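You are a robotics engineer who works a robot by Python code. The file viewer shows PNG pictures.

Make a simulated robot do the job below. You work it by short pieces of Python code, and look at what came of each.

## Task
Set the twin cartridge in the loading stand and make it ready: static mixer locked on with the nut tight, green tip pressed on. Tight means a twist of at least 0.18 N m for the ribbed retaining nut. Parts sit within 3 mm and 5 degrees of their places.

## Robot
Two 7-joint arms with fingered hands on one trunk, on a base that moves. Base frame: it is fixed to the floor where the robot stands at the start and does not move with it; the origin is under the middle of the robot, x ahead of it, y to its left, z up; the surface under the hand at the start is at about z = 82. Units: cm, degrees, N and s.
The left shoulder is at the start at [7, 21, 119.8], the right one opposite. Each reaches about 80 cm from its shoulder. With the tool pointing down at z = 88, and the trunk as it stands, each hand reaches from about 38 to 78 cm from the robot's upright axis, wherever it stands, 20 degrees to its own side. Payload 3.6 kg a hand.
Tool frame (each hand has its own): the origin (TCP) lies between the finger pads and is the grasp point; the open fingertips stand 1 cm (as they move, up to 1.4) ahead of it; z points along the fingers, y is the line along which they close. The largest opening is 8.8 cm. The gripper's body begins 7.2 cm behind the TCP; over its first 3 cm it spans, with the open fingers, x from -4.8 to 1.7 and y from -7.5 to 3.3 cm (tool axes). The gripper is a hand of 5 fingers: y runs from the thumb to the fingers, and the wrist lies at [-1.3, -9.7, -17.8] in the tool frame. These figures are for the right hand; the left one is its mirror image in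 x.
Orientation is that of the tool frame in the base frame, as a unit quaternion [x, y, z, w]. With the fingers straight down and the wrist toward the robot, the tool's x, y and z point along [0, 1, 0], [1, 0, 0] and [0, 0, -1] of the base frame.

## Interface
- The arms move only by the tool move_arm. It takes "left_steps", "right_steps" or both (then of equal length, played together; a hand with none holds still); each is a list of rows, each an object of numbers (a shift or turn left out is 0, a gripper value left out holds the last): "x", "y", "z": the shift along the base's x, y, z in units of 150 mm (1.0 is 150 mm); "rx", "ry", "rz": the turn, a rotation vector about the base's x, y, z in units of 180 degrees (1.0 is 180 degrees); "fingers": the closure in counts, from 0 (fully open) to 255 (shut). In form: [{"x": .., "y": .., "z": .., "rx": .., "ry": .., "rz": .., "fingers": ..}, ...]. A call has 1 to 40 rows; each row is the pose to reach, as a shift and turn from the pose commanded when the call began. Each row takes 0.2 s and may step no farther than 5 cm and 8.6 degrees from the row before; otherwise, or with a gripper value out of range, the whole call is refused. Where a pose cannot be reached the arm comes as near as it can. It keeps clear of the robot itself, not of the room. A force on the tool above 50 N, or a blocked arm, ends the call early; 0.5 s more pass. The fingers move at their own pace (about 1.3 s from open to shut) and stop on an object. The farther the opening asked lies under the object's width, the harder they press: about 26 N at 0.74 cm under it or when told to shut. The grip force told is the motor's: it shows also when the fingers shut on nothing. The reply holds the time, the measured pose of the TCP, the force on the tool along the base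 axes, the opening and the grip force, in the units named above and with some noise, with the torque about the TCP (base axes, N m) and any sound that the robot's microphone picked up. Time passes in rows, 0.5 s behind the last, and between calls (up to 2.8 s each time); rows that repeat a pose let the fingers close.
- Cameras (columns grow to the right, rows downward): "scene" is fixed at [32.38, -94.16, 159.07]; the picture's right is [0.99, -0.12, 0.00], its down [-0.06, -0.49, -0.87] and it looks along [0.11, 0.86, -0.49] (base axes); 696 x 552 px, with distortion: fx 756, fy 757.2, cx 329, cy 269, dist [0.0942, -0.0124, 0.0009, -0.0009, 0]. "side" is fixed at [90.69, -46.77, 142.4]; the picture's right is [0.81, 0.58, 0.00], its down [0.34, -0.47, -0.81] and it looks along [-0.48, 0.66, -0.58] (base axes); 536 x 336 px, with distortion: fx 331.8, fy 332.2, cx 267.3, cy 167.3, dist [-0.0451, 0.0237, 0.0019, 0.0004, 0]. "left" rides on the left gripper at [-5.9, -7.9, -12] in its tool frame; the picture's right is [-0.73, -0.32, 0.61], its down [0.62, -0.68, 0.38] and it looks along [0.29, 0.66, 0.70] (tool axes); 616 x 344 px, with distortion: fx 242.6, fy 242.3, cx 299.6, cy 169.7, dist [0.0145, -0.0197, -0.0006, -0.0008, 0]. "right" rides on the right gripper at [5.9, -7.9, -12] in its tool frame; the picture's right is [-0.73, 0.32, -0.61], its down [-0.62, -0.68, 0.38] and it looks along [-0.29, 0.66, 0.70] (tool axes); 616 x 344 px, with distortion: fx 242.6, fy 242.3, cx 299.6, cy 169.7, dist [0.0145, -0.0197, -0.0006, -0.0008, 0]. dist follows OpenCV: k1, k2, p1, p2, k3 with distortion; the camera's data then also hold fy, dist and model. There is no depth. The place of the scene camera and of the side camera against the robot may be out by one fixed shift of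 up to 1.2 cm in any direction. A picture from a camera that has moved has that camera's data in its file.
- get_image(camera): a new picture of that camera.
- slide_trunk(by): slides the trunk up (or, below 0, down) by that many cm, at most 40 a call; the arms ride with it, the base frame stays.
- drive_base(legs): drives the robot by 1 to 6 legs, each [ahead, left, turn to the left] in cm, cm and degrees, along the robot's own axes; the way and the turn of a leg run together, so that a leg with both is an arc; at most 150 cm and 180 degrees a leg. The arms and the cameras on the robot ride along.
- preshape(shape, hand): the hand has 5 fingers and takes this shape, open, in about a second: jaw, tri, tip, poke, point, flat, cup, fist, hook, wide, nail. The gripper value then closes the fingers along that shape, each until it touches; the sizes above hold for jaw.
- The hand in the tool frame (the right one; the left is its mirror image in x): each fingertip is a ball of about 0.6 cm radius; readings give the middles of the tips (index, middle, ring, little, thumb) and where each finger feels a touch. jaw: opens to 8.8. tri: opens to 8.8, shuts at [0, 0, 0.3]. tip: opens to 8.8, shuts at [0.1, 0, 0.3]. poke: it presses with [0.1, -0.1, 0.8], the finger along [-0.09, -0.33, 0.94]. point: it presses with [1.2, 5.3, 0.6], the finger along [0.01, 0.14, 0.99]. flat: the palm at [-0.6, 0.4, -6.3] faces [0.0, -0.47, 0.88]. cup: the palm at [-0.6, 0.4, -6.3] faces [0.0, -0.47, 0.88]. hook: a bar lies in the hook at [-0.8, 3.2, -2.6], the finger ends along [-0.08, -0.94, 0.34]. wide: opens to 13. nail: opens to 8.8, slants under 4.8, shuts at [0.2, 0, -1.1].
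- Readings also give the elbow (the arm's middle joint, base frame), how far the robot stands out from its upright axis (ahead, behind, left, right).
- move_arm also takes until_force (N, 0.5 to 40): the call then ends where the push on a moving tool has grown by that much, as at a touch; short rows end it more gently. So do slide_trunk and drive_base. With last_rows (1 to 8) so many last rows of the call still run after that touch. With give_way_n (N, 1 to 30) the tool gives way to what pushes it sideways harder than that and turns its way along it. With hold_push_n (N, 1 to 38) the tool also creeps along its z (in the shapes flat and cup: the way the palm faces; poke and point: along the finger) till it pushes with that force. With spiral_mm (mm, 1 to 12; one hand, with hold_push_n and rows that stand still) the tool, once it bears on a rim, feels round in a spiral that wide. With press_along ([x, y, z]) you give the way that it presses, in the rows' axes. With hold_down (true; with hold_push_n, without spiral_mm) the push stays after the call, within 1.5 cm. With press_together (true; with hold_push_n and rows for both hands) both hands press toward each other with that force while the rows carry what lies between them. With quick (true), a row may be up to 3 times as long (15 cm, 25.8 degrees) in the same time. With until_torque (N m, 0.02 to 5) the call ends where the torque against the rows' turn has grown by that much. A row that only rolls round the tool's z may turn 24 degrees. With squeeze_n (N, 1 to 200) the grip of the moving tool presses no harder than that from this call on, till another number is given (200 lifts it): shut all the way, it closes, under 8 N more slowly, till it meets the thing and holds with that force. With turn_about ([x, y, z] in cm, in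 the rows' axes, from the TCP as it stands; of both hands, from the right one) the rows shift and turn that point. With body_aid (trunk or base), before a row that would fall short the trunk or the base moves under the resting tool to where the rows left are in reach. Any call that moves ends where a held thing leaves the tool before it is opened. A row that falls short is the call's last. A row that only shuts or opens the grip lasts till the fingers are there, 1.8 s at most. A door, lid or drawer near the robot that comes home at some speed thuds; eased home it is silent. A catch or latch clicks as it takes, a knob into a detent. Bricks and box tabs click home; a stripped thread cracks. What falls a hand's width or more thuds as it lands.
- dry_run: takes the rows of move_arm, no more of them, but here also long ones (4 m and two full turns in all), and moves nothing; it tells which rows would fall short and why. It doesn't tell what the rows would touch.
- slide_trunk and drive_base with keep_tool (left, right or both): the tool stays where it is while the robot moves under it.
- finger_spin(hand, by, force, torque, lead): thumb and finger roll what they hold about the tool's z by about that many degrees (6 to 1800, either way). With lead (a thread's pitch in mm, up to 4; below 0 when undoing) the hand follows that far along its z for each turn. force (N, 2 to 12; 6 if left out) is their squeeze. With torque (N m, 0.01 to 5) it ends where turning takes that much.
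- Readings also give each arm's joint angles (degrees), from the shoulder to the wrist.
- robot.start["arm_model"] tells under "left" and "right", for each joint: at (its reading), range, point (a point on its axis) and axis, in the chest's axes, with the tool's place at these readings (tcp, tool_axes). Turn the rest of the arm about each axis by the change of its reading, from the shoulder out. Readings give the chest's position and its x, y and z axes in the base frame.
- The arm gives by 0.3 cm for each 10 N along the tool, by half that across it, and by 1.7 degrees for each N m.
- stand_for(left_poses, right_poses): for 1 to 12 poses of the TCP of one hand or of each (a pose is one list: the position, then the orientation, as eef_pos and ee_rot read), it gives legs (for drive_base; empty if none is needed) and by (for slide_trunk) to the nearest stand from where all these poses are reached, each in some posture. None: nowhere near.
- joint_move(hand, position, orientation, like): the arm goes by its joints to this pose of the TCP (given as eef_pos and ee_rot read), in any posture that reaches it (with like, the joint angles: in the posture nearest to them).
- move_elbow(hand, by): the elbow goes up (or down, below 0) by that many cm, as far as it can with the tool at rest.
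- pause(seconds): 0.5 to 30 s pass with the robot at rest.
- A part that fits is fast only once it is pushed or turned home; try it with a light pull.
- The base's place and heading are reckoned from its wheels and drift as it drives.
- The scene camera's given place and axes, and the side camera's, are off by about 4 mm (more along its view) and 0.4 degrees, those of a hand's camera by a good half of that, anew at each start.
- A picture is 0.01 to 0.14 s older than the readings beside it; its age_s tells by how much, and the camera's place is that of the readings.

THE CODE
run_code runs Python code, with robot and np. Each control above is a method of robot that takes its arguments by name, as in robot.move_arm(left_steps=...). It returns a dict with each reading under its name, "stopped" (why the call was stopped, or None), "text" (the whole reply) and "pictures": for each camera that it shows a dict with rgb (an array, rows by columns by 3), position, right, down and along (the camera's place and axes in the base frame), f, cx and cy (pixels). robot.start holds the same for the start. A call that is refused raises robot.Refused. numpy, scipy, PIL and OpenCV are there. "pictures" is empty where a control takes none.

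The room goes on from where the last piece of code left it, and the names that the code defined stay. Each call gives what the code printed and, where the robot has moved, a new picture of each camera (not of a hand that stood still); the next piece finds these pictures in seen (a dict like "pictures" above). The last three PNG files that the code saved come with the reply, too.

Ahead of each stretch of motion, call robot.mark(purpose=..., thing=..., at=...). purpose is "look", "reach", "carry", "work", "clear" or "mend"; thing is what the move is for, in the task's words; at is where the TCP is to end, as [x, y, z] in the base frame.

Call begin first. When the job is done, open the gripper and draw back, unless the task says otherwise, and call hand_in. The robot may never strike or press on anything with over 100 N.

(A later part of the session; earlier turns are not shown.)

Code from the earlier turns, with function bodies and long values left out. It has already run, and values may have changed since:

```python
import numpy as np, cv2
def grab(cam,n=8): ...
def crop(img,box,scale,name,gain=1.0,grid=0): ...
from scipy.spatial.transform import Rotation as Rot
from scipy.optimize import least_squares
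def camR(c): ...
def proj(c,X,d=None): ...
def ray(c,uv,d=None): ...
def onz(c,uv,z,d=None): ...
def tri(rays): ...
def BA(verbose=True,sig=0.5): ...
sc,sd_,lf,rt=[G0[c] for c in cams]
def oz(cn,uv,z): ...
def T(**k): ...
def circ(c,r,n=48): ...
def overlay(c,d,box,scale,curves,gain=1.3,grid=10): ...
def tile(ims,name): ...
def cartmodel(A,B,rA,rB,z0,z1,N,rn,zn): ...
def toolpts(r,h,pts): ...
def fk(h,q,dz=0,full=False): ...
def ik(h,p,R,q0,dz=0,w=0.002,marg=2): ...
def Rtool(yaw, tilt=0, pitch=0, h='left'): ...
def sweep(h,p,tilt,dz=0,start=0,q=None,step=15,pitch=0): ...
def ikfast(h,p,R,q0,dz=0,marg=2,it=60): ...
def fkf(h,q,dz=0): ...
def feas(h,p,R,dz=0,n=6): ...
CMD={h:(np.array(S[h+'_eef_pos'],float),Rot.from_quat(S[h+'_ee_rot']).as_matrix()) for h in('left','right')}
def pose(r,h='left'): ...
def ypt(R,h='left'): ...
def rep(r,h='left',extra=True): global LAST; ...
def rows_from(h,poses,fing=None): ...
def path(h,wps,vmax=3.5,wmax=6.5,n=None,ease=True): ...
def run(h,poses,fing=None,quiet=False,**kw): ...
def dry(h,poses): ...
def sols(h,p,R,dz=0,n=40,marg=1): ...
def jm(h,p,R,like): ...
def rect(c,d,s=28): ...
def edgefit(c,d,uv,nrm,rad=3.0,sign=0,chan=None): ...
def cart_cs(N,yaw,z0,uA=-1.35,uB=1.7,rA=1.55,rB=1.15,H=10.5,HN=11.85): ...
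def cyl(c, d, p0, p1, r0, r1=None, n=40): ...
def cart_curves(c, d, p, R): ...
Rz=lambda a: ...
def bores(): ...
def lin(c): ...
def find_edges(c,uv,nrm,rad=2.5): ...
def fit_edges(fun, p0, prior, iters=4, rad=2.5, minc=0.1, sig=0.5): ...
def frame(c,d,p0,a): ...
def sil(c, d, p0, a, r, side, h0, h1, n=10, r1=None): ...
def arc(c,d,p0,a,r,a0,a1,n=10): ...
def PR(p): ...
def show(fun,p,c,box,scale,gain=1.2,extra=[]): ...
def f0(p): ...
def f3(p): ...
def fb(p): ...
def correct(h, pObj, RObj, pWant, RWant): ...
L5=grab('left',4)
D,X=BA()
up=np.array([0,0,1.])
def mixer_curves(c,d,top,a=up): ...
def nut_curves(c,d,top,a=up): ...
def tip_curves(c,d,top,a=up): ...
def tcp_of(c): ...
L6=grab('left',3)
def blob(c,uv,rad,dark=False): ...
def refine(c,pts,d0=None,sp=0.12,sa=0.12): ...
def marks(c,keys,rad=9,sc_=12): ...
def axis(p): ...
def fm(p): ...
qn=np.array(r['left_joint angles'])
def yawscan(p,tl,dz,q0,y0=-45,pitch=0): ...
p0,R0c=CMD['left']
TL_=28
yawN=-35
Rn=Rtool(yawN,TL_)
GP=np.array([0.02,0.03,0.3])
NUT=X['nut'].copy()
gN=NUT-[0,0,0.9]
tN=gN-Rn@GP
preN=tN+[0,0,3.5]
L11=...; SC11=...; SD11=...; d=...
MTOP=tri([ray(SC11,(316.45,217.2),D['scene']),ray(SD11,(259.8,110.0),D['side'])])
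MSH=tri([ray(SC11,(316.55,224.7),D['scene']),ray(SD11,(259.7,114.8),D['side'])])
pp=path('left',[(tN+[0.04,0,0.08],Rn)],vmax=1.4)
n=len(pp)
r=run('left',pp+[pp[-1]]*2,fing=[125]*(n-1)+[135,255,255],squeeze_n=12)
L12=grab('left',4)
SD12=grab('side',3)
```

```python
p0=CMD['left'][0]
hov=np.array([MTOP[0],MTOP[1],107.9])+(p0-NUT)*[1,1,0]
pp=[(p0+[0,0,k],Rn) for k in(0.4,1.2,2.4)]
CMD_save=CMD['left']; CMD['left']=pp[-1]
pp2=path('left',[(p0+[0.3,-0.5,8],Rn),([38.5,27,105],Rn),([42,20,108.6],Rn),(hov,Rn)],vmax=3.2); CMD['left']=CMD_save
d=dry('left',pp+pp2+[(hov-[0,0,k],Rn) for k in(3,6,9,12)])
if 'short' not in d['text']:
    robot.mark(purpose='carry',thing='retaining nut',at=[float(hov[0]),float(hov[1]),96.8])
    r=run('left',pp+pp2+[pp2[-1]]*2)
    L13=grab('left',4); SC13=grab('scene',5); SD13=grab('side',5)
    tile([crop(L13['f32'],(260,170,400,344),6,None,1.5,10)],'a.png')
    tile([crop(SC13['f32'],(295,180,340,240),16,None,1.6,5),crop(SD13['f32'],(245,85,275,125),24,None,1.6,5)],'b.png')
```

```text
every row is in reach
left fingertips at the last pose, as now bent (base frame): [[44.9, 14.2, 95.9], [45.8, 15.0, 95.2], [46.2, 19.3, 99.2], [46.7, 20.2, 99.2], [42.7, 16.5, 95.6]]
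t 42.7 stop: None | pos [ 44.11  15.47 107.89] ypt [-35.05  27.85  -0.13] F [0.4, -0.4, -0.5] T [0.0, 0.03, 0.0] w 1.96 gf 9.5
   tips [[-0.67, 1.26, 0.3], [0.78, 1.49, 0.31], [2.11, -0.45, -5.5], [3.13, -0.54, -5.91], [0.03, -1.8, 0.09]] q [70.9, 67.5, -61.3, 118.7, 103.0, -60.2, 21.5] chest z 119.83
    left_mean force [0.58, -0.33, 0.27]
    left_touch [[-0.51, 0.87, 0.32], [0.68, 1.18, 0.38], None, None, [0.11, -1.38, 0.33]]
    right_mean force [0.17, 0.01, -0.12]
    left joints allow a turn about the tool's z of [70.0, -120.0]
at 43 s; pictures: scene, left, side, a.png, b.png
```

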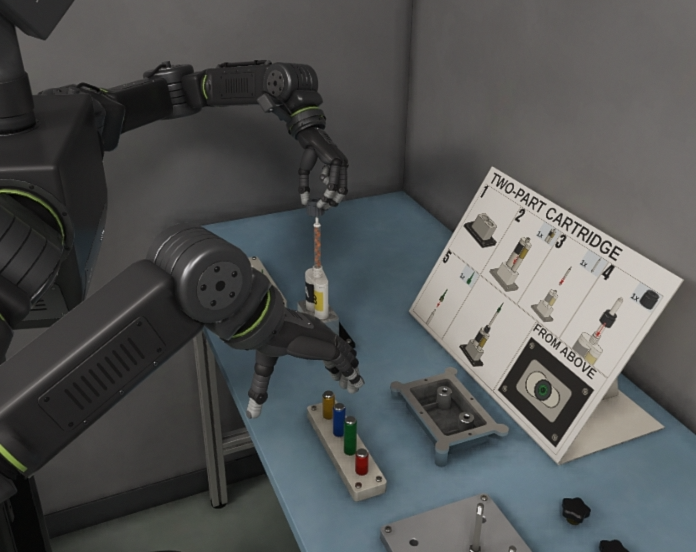

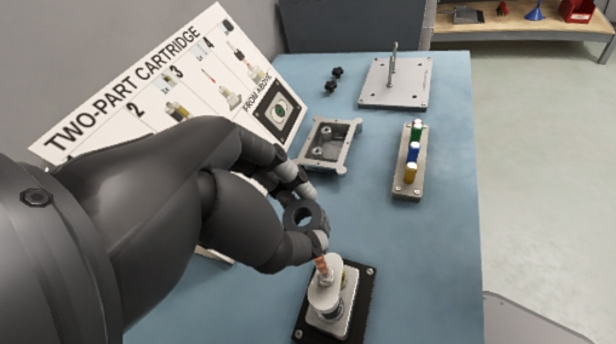

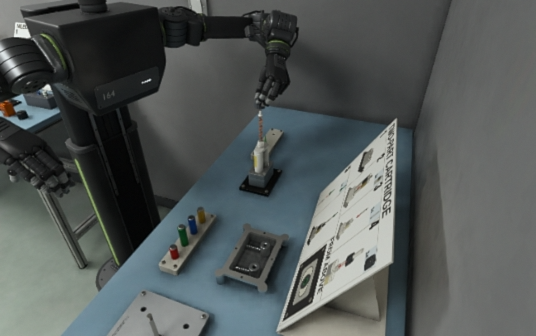

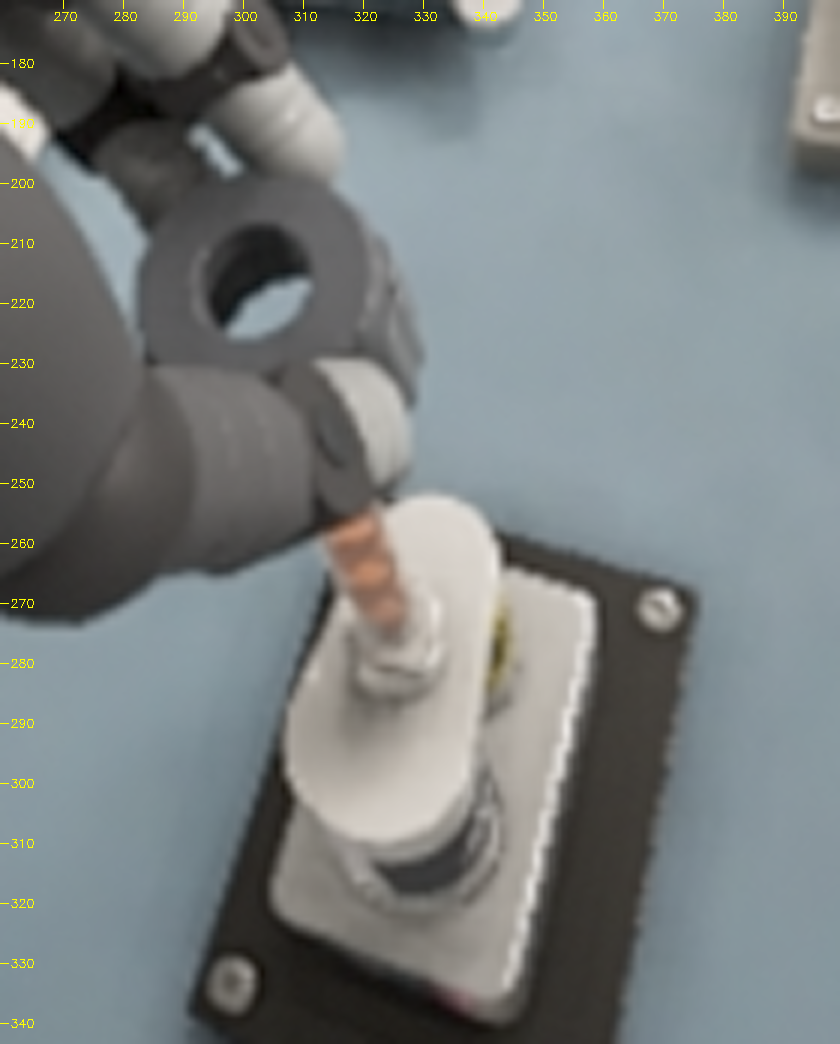

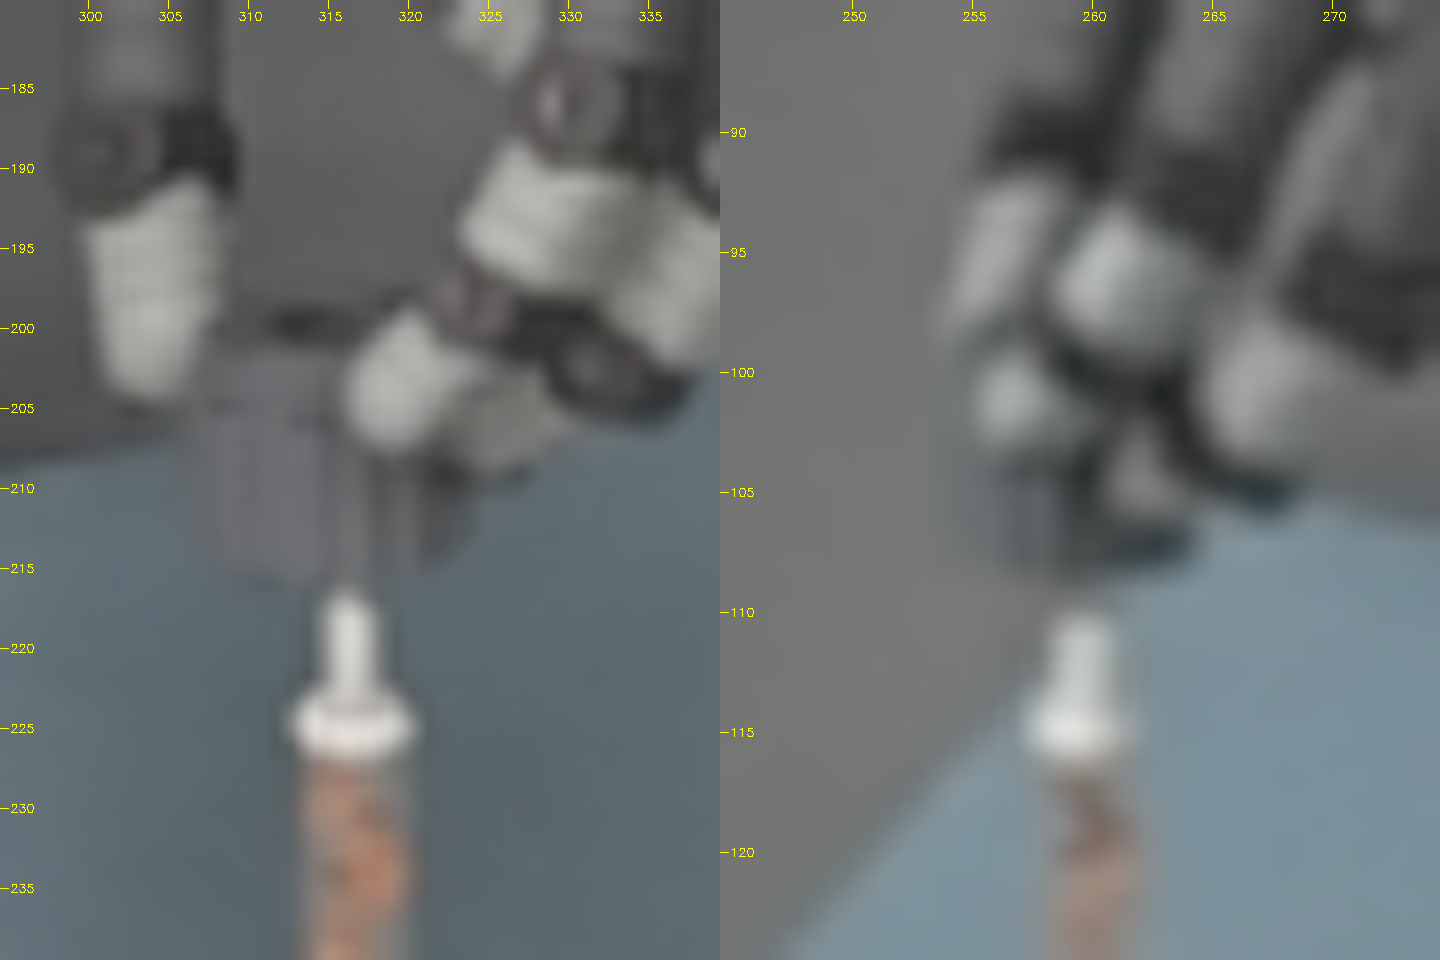

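```python
d6=refine(L6,dict(t4=(328.3,270),t3=(368.8,272.3),nut=(326,182.7)))
d11=refine(L11,dict(t2=(339.4,148.2),t1=(373.5,152.8),nut=(310,234.1)))
def fn0(p):
    o=p[:3];rT,rH,rR,Hn=p[3:7];a=up; out=[]
    for c,d in((L5,D['left']),(L6,d6)):
        out+=[arc(c,d,o,a,rH,-180,170,20),arc(c,d,o,a,rT,110,250,14),arc(c,d,o-Hn*a,a,rR,-30,80,14),sil(c,d,o,a,rR,1,-2,-0.8,6)]
    c,d=L11,d11; out+=[arc(c,d,o,a,rH,-180,170,20),arc(c,d,o,a,rT,110,250,14)]
    c,d=sc,D['scene']; out+=[arc(c,d,o,a,rT,110,200,8),arc(c,d,o-Hn*a,a,rR,-80,-10,8),sil(c,d,o,a,rR,-1,-2,-0.8,6),sil(c,d,o,a,rR,1,-2,-0.8,6)]
    return out
pn,sd,per=fit_edges(fn0,[*NUT,1.22,0.58,1.3,2.2],np.array([.2,.2,.2,.2,.2,.2,.2])); print(pn,sd,per)
tile([show(fn0,pn,L6,(305,160,360,212),14,1.6),crop(L13['f32'],(275,190,335,245),15,None,1.3,5)],'a.png')
tile(marks(L13,['s1','s4','neck'],sc_=15),'b.png')
```

```text
refine [-0.11 -0.05 -0.05 -0.02  0.02 -0.05] [-0.14  0.08 -0.08  0.09  0.17 -0.22]
refine [ 0.   -0.03  0.08  0.02 -0.04 -0.07] [ 0.29 -0.01 -0.02  0.27 -0.19 -0.21]
[34.93 34.63 86.41  1.27  0.62  1.39  2.24] [0.02 0.01 0.03 0.01 0.01 0.01 0.04] [np.float64(0.04), np.float64(0.05), np.float64(0.01), np.float64(0.26), np.float64(-0.09), np.float64(0.04), np.float64(-0.08), np.float64(-0.05), np.float64(0.2), np.float64(-0.14), np.float64(0.03), np.float64(0.19), np.float64(0.07), np.float64(0.1)]
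s1 [370.77 271.75]
s4 [299.54 334.19]
neck [326.54 275.54]
at 43 s; pictures: a.png, b.png
```

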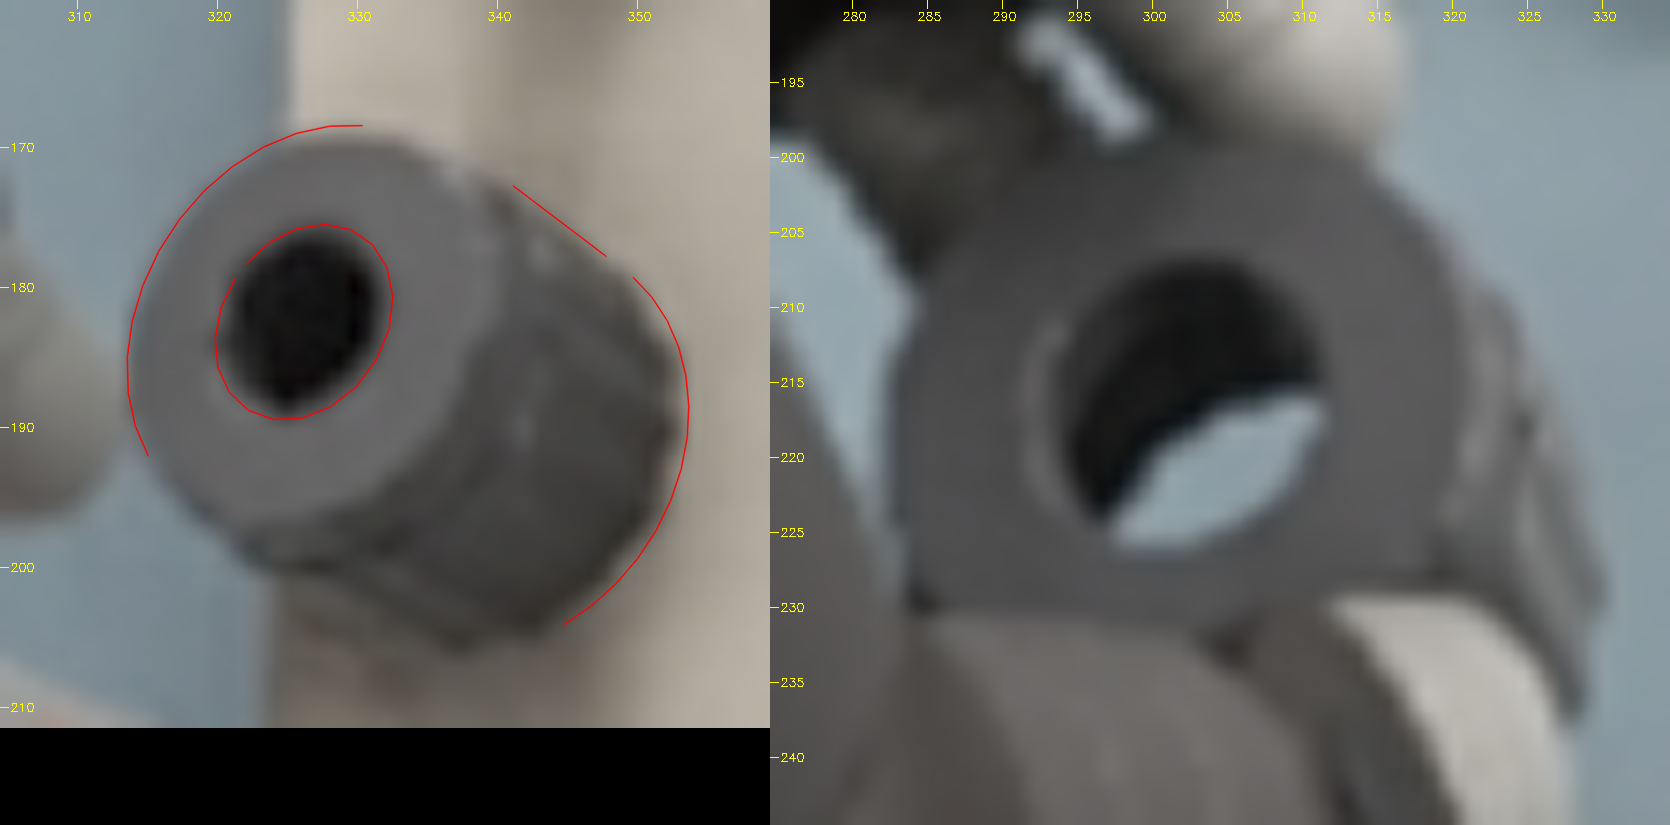

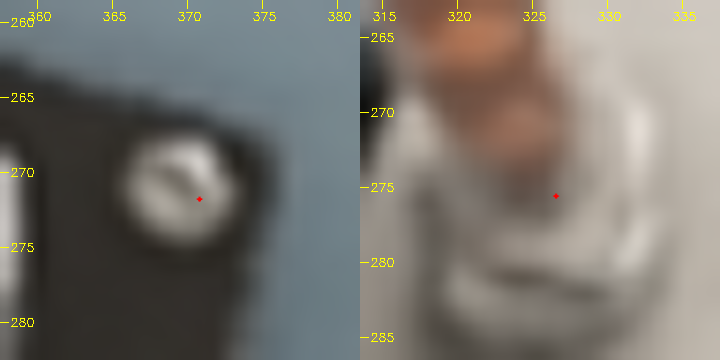

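```python
def lin(c): return np.clip(c['f32'],0,255)/255
pn,sd,per=fit_edges(fn0,pn,np.array([.2,.2,.2,.2,.2,.2,.2]),minc=0.05); print(pn)
rT,rH,rR,Hn=pn[3:7]
d13=refine(L13,dict(s1=(369.5,271),s4=(297.9,333.3),neck=(324.8,274.7)))
def mkfn(Lc,dL,SCc,SDc,see=True):
    def fn(p):
        o=p[:3];a=axis(p); out=[]
        c,d=Lc,dL; out+=[arc(c,d,o,a,rH,-40,190,20),arc(c,d,o,a,rT,110,135,6),arc(c,d,o,a,rT,225,270,8),sil(c,d,o,a,rR,1,-2.1,-0.8,8)]
        if see: out+=[arc(c,d,o-Hn*a,a,p[5],150,215,8)]
        c,d=SCc,D['scene']; out+=[arc(c,d,o-Hn*a,a,rR,-80,-15,8),arc(c,d,o-Hn*a,a,rR,25,80,8),sil(c,d,o,a,rR,-1,-2.2,-1.5,4),sil(c,d,o,a,rR,1,-2.2,-1.8,3),arc(c,d,o,a,rH,-200,-30,8)]
        c,d=SDc,D['side']; out+=[arc(c,d,o-Hn*a,a,rR,-70,70,10),sil(c,d,o,a,rR,-1,-2.1,-0.8,5)]
        return out
    return fn
o0=tri([ray(SC13,(314.4,199.7),D['scene']),ray(L13,(302,216.4),d13)]); print(o0)
fn=mkfn(L13,d13,SC13,SD13)
p13,sd,per=fit_edges(fn,[*o0,-3,-4,0.85],np.array([.3,.3,.3,8,8,.1]),rad=1.8,minc=0.03); print(p13,sd,per)
print('bottom',p13[:3]-Hn*axis(p13),'mixer',MTOP,MSH)
tile([show(fn,p13,L13,(275,190,335,245),11,1.4),show(fn,p13,SC13,(298,188,332,225),16,1.6),show(fn,p13,SD13,(248,92,272,115),20,1.6)],'a.png')
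```

```text
[34.94 34.62 86.4   1.25  0.58  1.37  2.21]
refine [ 0.13  0.06 -0.02  0.05 -0.07  0.05] [-0.1   0.07  0.21  0.06  0.02 -0.05]
[ 43.94  15.63 108.26]
[ 43.99  15.6  108.25  -6.89  -5.52   0.72] [0.01 0.01 0.02 1.04 1.02 0.05] [np.float64(0.15), np.float64(0.51), np.float64(0.11), np.float64(-0.16), np.float64(-0.06), np.float64(-0.18), np.float64(0.07), np.float64(1.01), np.float64(-0.56), np.float64(0.22), np.float64(0.05), np.float64(1.35)]
bottom [ 44.2   15.34 106.07] mixer [ 44.21  15.4  105.24] [ 44.2   15.34 103.91]
at 43 s; pictures: a.png
```

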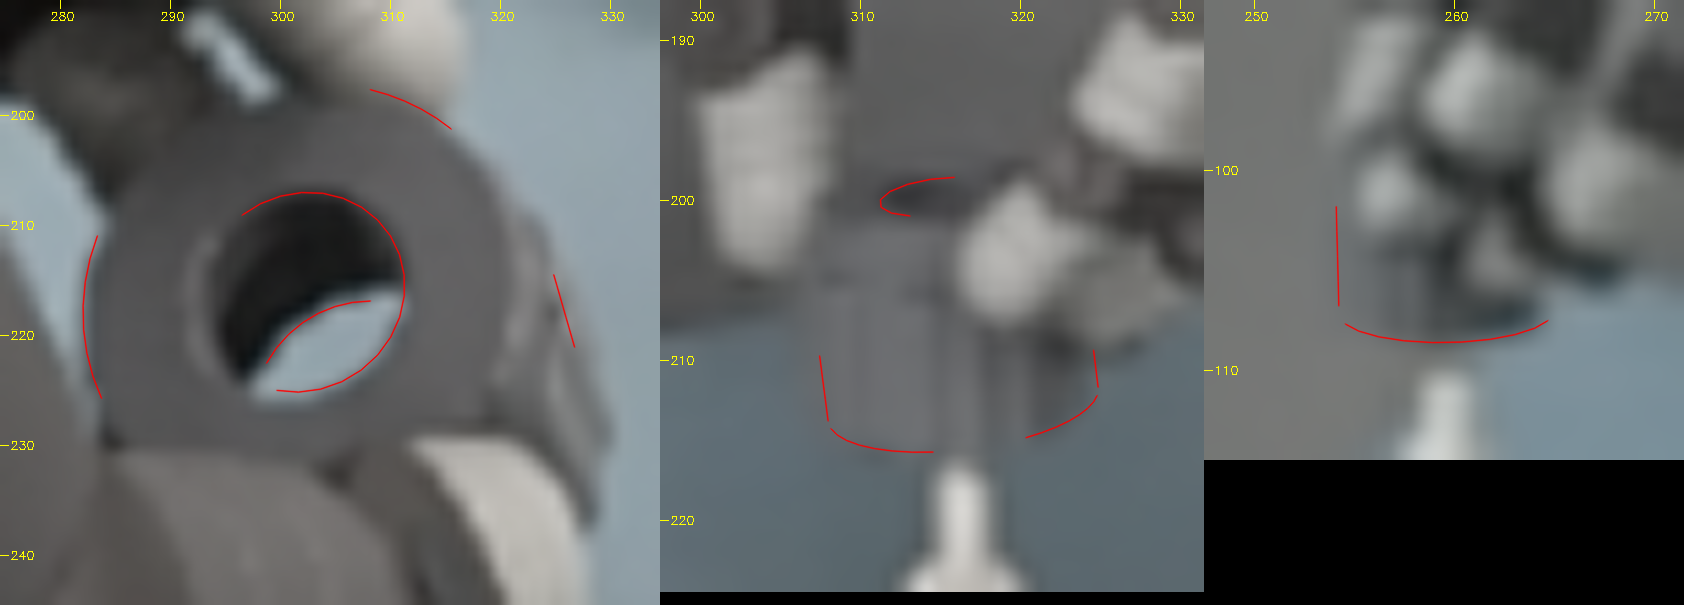

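```python
L13=grab('left',8); SC13=grab('scene',12); SD13=grab('side',8)
def stretch(c,lo,hi,mode='gray'):
    f=c['f32']
    g=f.mean(2) if mode=='gray' else f[...,2]-f[...,0]
    return dict(c,f32=np.repeat(np.clip((g-lo)/(hi-lo)*255,0,255)[...,None],3,2))
print(L13['f32'][220,288],SC13['f32'][208,311],SC13['f32'][214,302],SC13['f32'][196,314])
tile([crop(stretch(L13,20,110)['f32'],(275,190,335,245),15,None,1,5),crop(dict(SC13,f32=np.clip((SC13['f32']-25)*4,0,255))['f32'],(298,188,332,225),22,None,1,5)],'a.png')
```

```text
[55.88 55.5  56.12] [64.42 65.75 68.42] [54.67 67.42 74.75] [51.83 52.33 52.75]
at 43 s; pictures: a.png
```

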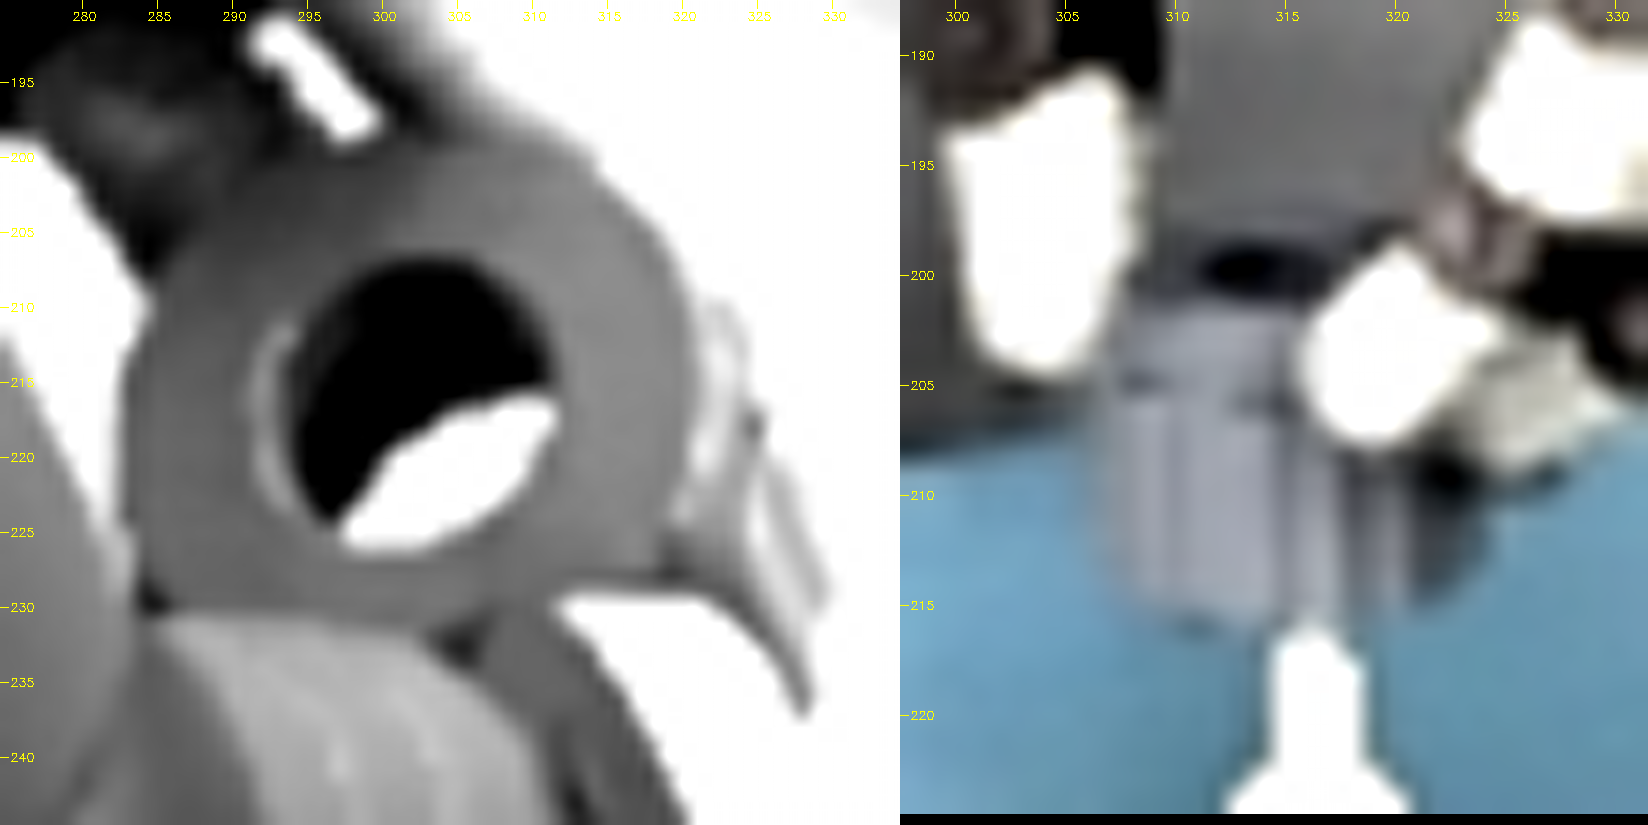

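```python
def dcurve(c,d,P3,pts):
    uv=proj(c,P3,d); A=uv[:-1];B=uv[1:]; out=[]
    for q in np.array(pts,float):
        t=np.clip(((q-A)*(B-A)).sum(1)/((B-A)**2).sum(1),0,1); F=A+t[:,None]*(B-A); i=np.argmin(((F-q)**2).sum(1))
        e=(B-A)[i]/np.linalg.norm((B-A)[i]); out.append(e[0]*(q-F[i])[1]-e[1]*(q-F[i])[0])
    return np.array(out)
def resn(p,verbose=False):
    o=p[:3];a=axis(p);rT_,rH_,rI,rR_=p[5:9]; c,d=L13,d13; rr=[]
    A=lambda *k:arc(*k,120)[2]
    rr.append(dcurve(c,d,A(c,d,o,a,rT_,-180,180),[(282.6,220),(283,214),(284.5,209.5),(298,199.3),(305,198.3),(312,199.8),(317.5,204.7),(320.3,210.5),(320.7,217),(319.3,224),(283.5,227)]))
    rr.append(dcurve(c,d,A(c,d,o,a,rH_,-180,180),[(303,206.6),(308.3,208.5),(311.3,213),(311.6,217.5),(309,222.5),(303.5,225.6),(299,226),(291.6,219),(292.6,212),(297.3,208.3)]))
    rr.append(dcurve(c,d,A(c,d,o-Hn*a,a,rI,90,270),[(297.3,225),(300,220.3),(304.5,217),(310,215.9)]))
    rr.append(dcurve(c,d,sil(c,d,o,a,rR_,1,-3,0)[2],[(324,211),(326.5,219),(329.7,229)]))
    c,d=SC13,D['scene']
    rr.append(dcurve(c,d,A(c,d,o,a,rH_,-180,180),[(314,198.5),(314,201),(311,199.8)]))
    rr.append(dcurve(c,d,A(c,d,o,a,rT_,-180,180),[(314.5,197.1),(313,201.6)]))
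    rr.append(dcurve(c,d,A(c,d,o-Hn*a,a,rR_,-90,90),[(307,213.5),(309,215.3),(313,216.3),(319,216.2),(322,215),(324,212.7)]))
    rr.append(dcurve(c,d,sil(c,d,o,a,rR_,-1,-3,0)[2],[(305.7,208),(306.2,212)]))
    rr.append(dcurve(c,d,sil(c,d,o,a,rR_,1,-3,0)[2],[(324.3,211)]))
    if verbose: [print(x) for x in rr]
    return np.r_[np.concatenate(rr)/0.3,(p[5:9]-[1.25,.6,.85,1.38])/[.03,.03,.05,.04]]
s=least_squares(resn,[*p13[:5],1.25,.6,.85,1.38]); print(s.x,np.sqrt(np.diag(np.linalg.inv(s.jac.T@s.jac)))); resn(s.x,True); pN=s.x
print('bottom',pN[:3]-Hn*axis(pN))
```

```text
[ 44.01  15.63 108.23  -5.31  -1.51   1.23   0.64   0.92   1.41] [0.01 0.01 0.02 0.48 0.55 0.01 0.01 0.03 0.01]
[-0.37 -0.15  0.15 -0.24  0.04  0.39 -0.04 -0.25 -0.45  0.19  0.65]
[ 0.11  0.1   0.03  0.18  0.15 -0.16 -0.08 -0.1   0.3  -0.27]
[-0.6  -0.05  0.35  0.5 ]
[ 0.09 -0.26 -0.62]
[ 0.07 -0.17 -0.02]
[ 0.2  -0.81]
[-0.09  0.2   0.47  0.72  0.39 -0.21]
[-0.87 -0.59]
[0.12]
bottom [ 44.07  15.42 106.03]
at 43 s; pictures: none, as the robot has not moved
```

```python
pE=np.array([44.0,15.62,108.24,-6.0,-2.6]); Ro=Rot.from_rotvec(np.radians([pE[3],pE[4],0])).as_matrix()
MAX_=np.array([44.21,15.39])
p1,R1=correct('left',pE[:3],Ro,[*MAX_,107.6],np.eye(3)); print(p1,ypt(R1))
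pp=path('left',[(p1,R1)],n=2)+[(p1-[0,0,k],R1) for k in np.arange(0.45,2.71,0.45)]
r=run('left',pp,until_force=2.5)
L14=grab('left',4); SC14=grab('scene',8); SD14=grab('side',5)
tile([crop(L14['f32'],(275,190,335,245),12,None,1.4,5),crop(np.clip((SC14['f32']-20)*2.5,0,255),(298,205,332,245),18,None,1,5),crop(SD14['f32'],(248,100,272,130),22,None,1.6,5)],'a.png')
```

```text
[ 44.49  15.33 107.24] [-34.83  24.44  -5.57]
t 44.7 stop: None | pos [ 44.51  15.32 104.57] ypt [-34.88  24.23  -5.62] F [0.0, -1.2, -0.7] T [0.0, 0.03, -0.02] w 1.96 gf 9.3
   tips [[-0.73, 1.3, 0.33], [0.71, 1.47, 0.29], [2.11, -0.45, -5.5], [3.13, -0.54, -5.91], [0.03, -1.8, 0.09]] q [71.8, 64.4, -66.2, 117.6, 97.2, -62.9, 24.0] chest z 119.88
    left_touch [[-0.5, 0.88, 0.28], [0.76, 1.15, 0.21], None, None, [0.21, -1.36, 0.38]]
    left joints allow a turn about the tool's z of [70.0, -120.0]
at 45 s; pictures: scene, left, side, a.png
```

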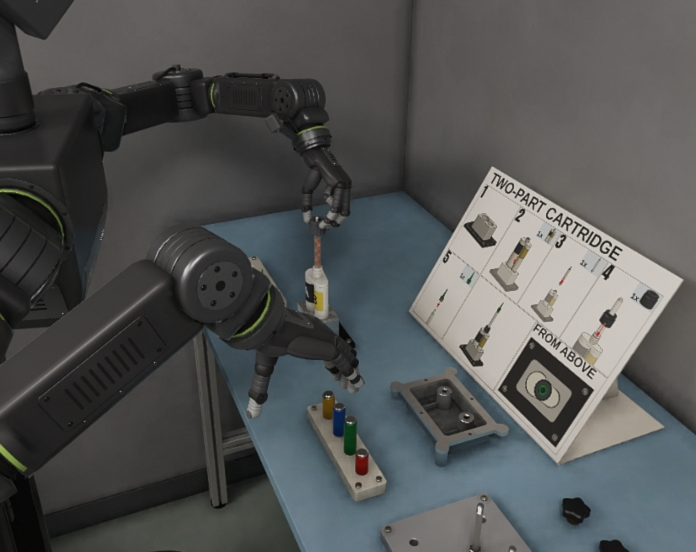

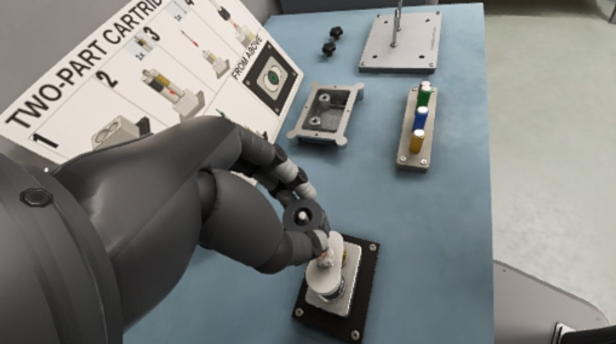

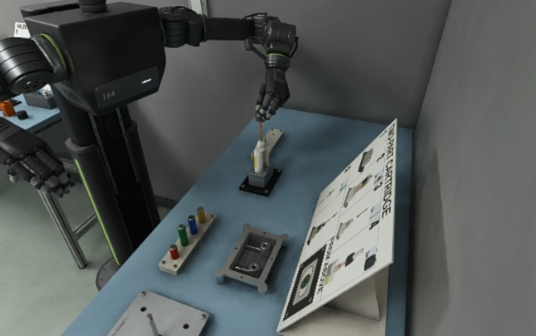

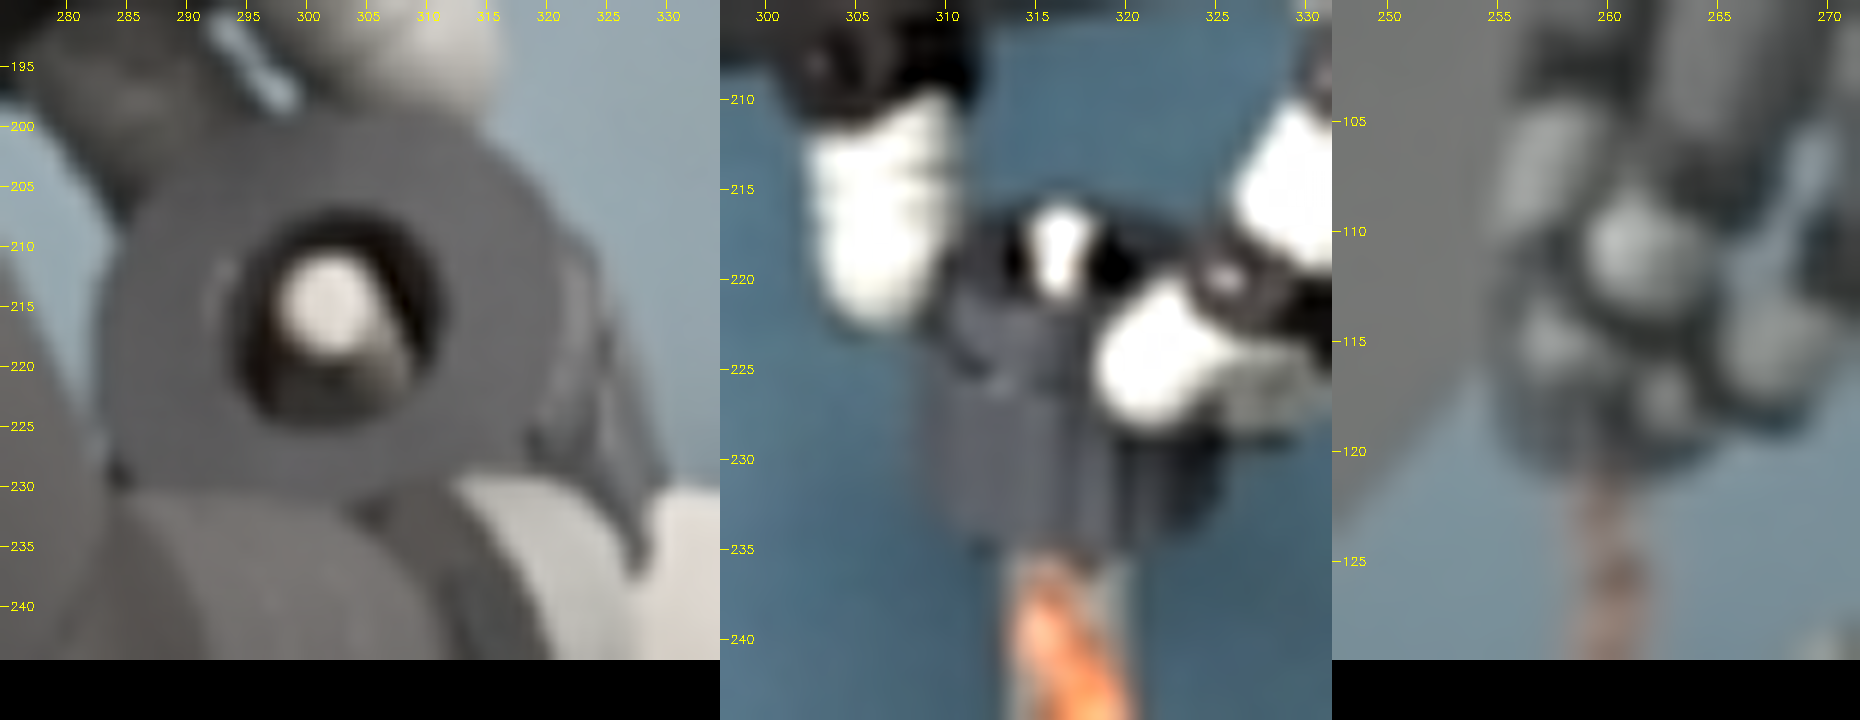

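```python
p1,R1=CMD['left']
pp=[(p1+[-0.07,-0.01,-0.15],R1)]+[(p1+[-0.07,-0.01+0.005*k,-k],R1) for k in np.arange(0.5,8.6,0.5)]
r=run('left',pp,until_force=3)
L15=grab('left',4); SC15=grab('scene',8); SD15=grab('side',5)
tile([crop(L15['f32'],(230,90,360,290),5,None,1.4,10),crop(np.clip((SC15['f32']-10)*1.8,0,255),(290,205,350,295),11,None,1,5),crop(SD15['f32'],(245,100,285,160),15,None,1.6,5)],'a.png')
```

```text
t 48.9 stop: stopped in row 18 (left hand): the force on the tool changed by as much as was asked; the commanded pose now lies on the row's line, as far along as the tool got | pos [44.36 15.23 96.84] ypt [-34.73  24.23  -5.66] F [-0.6, -0.1, 2.4] T [0.0, -0.06, 0.01] w 1.98 gf 11.8
   tips [[-0.75, 1.22, 0.38], [0.84, 1.48, 0.18], [2.11, -0.45, -5.5], [3.13, -0.54, -5.91], [0.03, -1.8, 0.09]] q [62.6, 64.2, -69.8, 116.3, 90.3, -54.2, 20.3] chest z 119.87
    left_touch [[-0.5, 0.79, 0.42], [0.73, 1.09, 0.32], None, None, [0.04, -1.42, 0.35]]
    left joints allow a turn about the tool's z of [70.0, -130.0]
    stopped in row 18 (left hand) the force on the tool changed by as much as was asked; the commanded pose now lies on the row's line, as far along as the tool got
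at 49 s; pictures: scene, left, side, a.png
```

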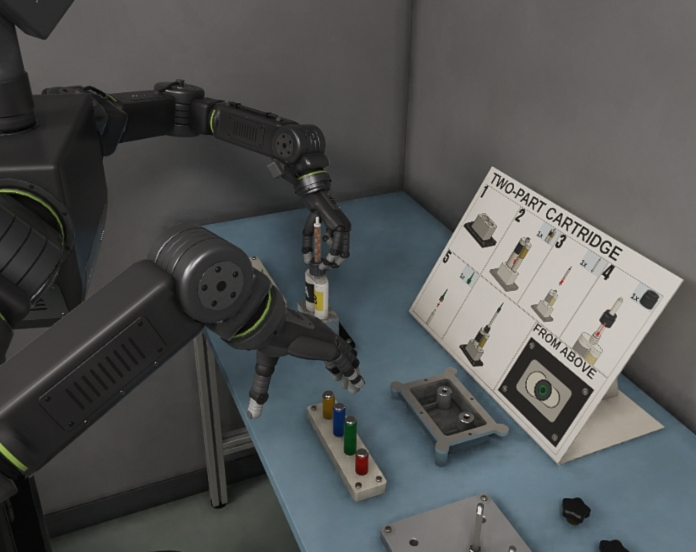

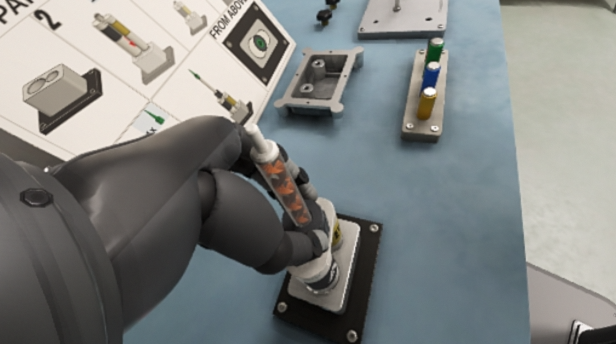

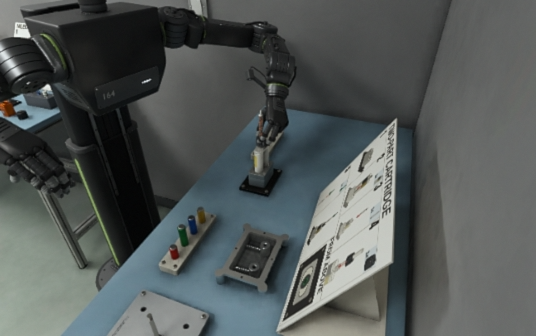

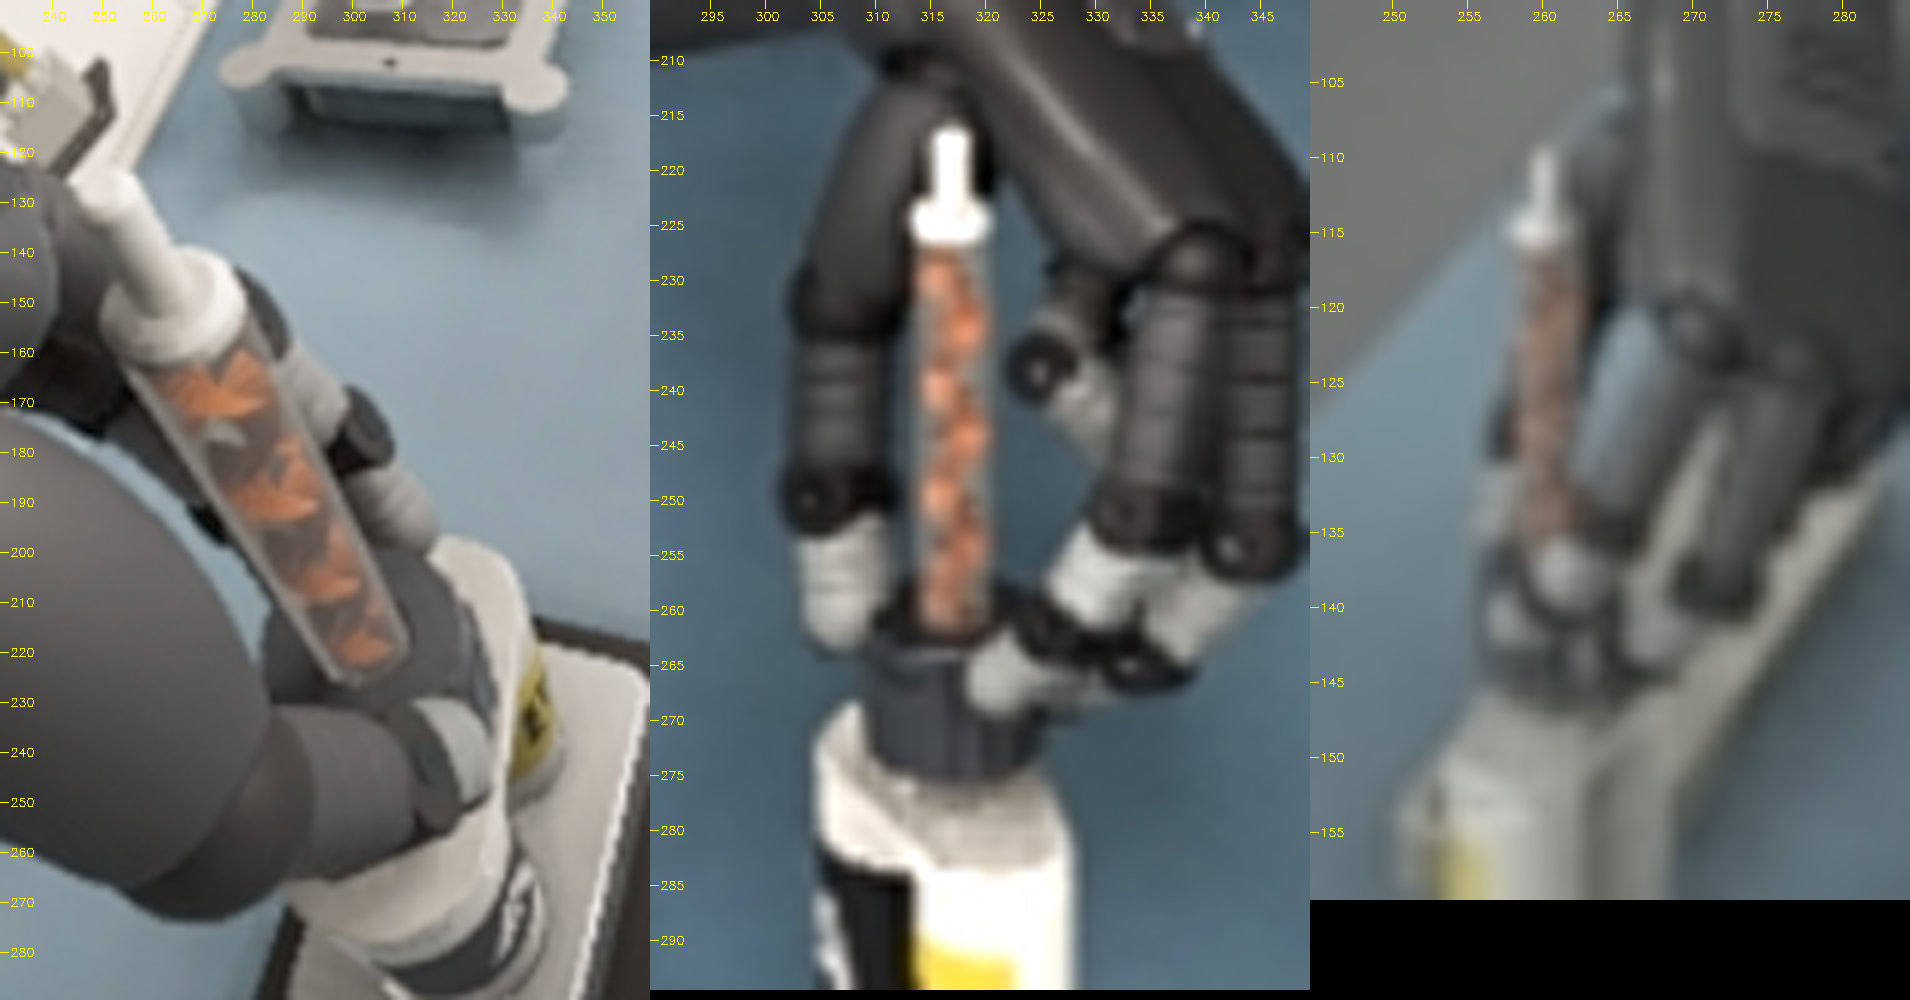

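```python
CN=np.array([44.19,15.40,0])
print(CMD['left'][0],tcp_of(L15)[0])
def turn_poses(p0,R0_,c,ang,step=8.0,dz=0.0,n=None):
    n=n or int(np.ceil(abs(ang)/step)); out=[]
    for k in range(1,n+1):
        Q=Rz(ang*k/n); c3=np.array([c[0],c[1],p0[2]]); out.append((c3+Q@(p0-c3)+[0,0,dz*k/n],Q@R0_))
    return out
p0,R0c=CMD['left']
d=dry('left',turn_poses(p0,R0c,CN,-104))
d=dry('left',turn_poses(p0,R0c,CN,104))
pp=turn_poses(p0,R0c,CN,-72); pp+=turn_poses(*pp[-1],CN,160)
d=dry('left',pp)
```

```text
[44.36 15.23 96.84] [44.57 15.19 96.79]
every row is in reach
left fingertips at the last pose, as now bent (base frame): [[42.5, 15.3, 96.7], [43.3, 14.0, 96.1], [46.7, 12.3, 100.9], [47.5, 11.6, 100.9], [45.3, 16.7, 96.7]]
left hand would fall short: row 13 (row 13: joint 6, 7 at its end (1 is at the shoulder); short by 0.2 cm and 10.0 degrees; another posture of the arm reaches the last pose; with body_aid the robot looks for a place from which the rows are in reach)
left fingertips at the last pose, as now bent (base frame): [[45.5, 16.6, 96.7], [44.2, 17.4, 96.1], [40.4, 17.3, 100.9], [39.3, 17.6, 100.9], [43.7, 14.1, 96.7]]
every row is in reach
left fingertips at the last pose, as now bent (base frame): [[45.8, 16.2, 96.7], [44.7, 17.3, 96.1], [41.0, 18.3, 100.9], [40.1, 18.8, 100.9], [43.3, 14.3, 96.7]]
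at 49 s; pictures: scene, side
```

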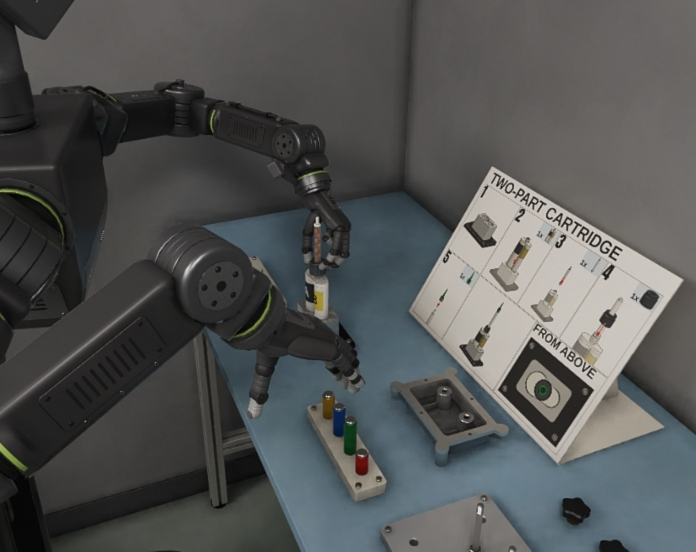

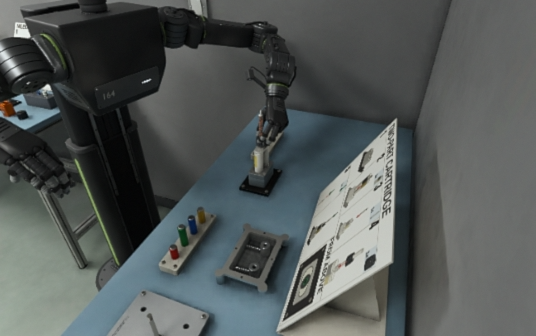

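```python
CMD['left']=(np.array([44.43,15.26,96.82]),CMD['left'][1])
p0,R0c=CMD['left']
robot.mark(purpose='work',thing='retaining nut',at=[44.2,15.4,96.3])
pp=turn_poses(p0,R0c,CN,-90,7.5)
r=run('left',pp,hold_push_n=3,press_along=[0,0,-1],until_torque=0.12)
print(r['text'].split('right_eef')[0]); print(pp[-1][0])
def look(tag=None):
    global Lk,SCk,SDk
    Lk=grab('left',2); SCk=grab('scene',5); SDk=grab('side',3)
    tile([crop(Lk['f32'],(230,90,360,290),5,None,1.4,10),crop(np.clip((SCk['f32']-10)*1.8,0,255),(290,205,350,295),11,None,1,5),crop(SDk['f32'],(240,100,280,160),15,None,1.6,5)],'a.png')
look()
```

```text
t 52.0 stop: None | pos [43.98 15.26 96.67] ypt [-125.15   23.96   -5.67] F [-0.8, 1.7, 4.0] T [-0.01, 0.01, 0.01] w 1.87 gf 11.6
   tips [[-0.7, 1.19, 0.32], [0.75, 1.51, 0.35], [2.11, -0.45, -5.5], [3.13, -0.54, -5.91], [-0.11, -1.82, 0.19]] q [105.5, 28.4, -127.8, 81.9, 145.1, -81.8, -82.7] chest z 119.88
    left_touch [[-0.61, 0.84, 0.43], [0.71, 1.15, 0.44], None, None, [-0.04, -1.42, 0.28]]
    left joints allow a turn about the tool's z of [0.0, -180.0]
time_s: 52.0
left_eef_pos: [43.98, 15.26, 96.67]
left_ee_rot: [0.934, -0.285, -0.184, -0.109]
left_wrist_force: [-0.8, 1.7, 4.0]
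left_torque: [-0.01, 0.01, 0.01]
left_gripper_width: 1.87
left_finger_force: 11.6
left_shape: tri
left_fingertips: [[-0.7, 1.19, 0.32], [0.75, 1.51, 0.35], [2.11, -0.45, -5.5], [3.13, -0.54, -5.91], [-0.11, -1.82, 0.19]]
left_touch: [[-0.61, 0.84, 0.43], [0.71, 1.15, 0.44], -, -, [-0.04, -1.42, 0.28]]
left_joint angles: [105.5, 28.4, -127.8, 81.9, 145.1, -81.8, -82.7]
left_elbow: [34.63, 33.65, 125.66]

[44.05 15.16 96.82]
at 52 s; pictures: scene, left, side, a.png
```

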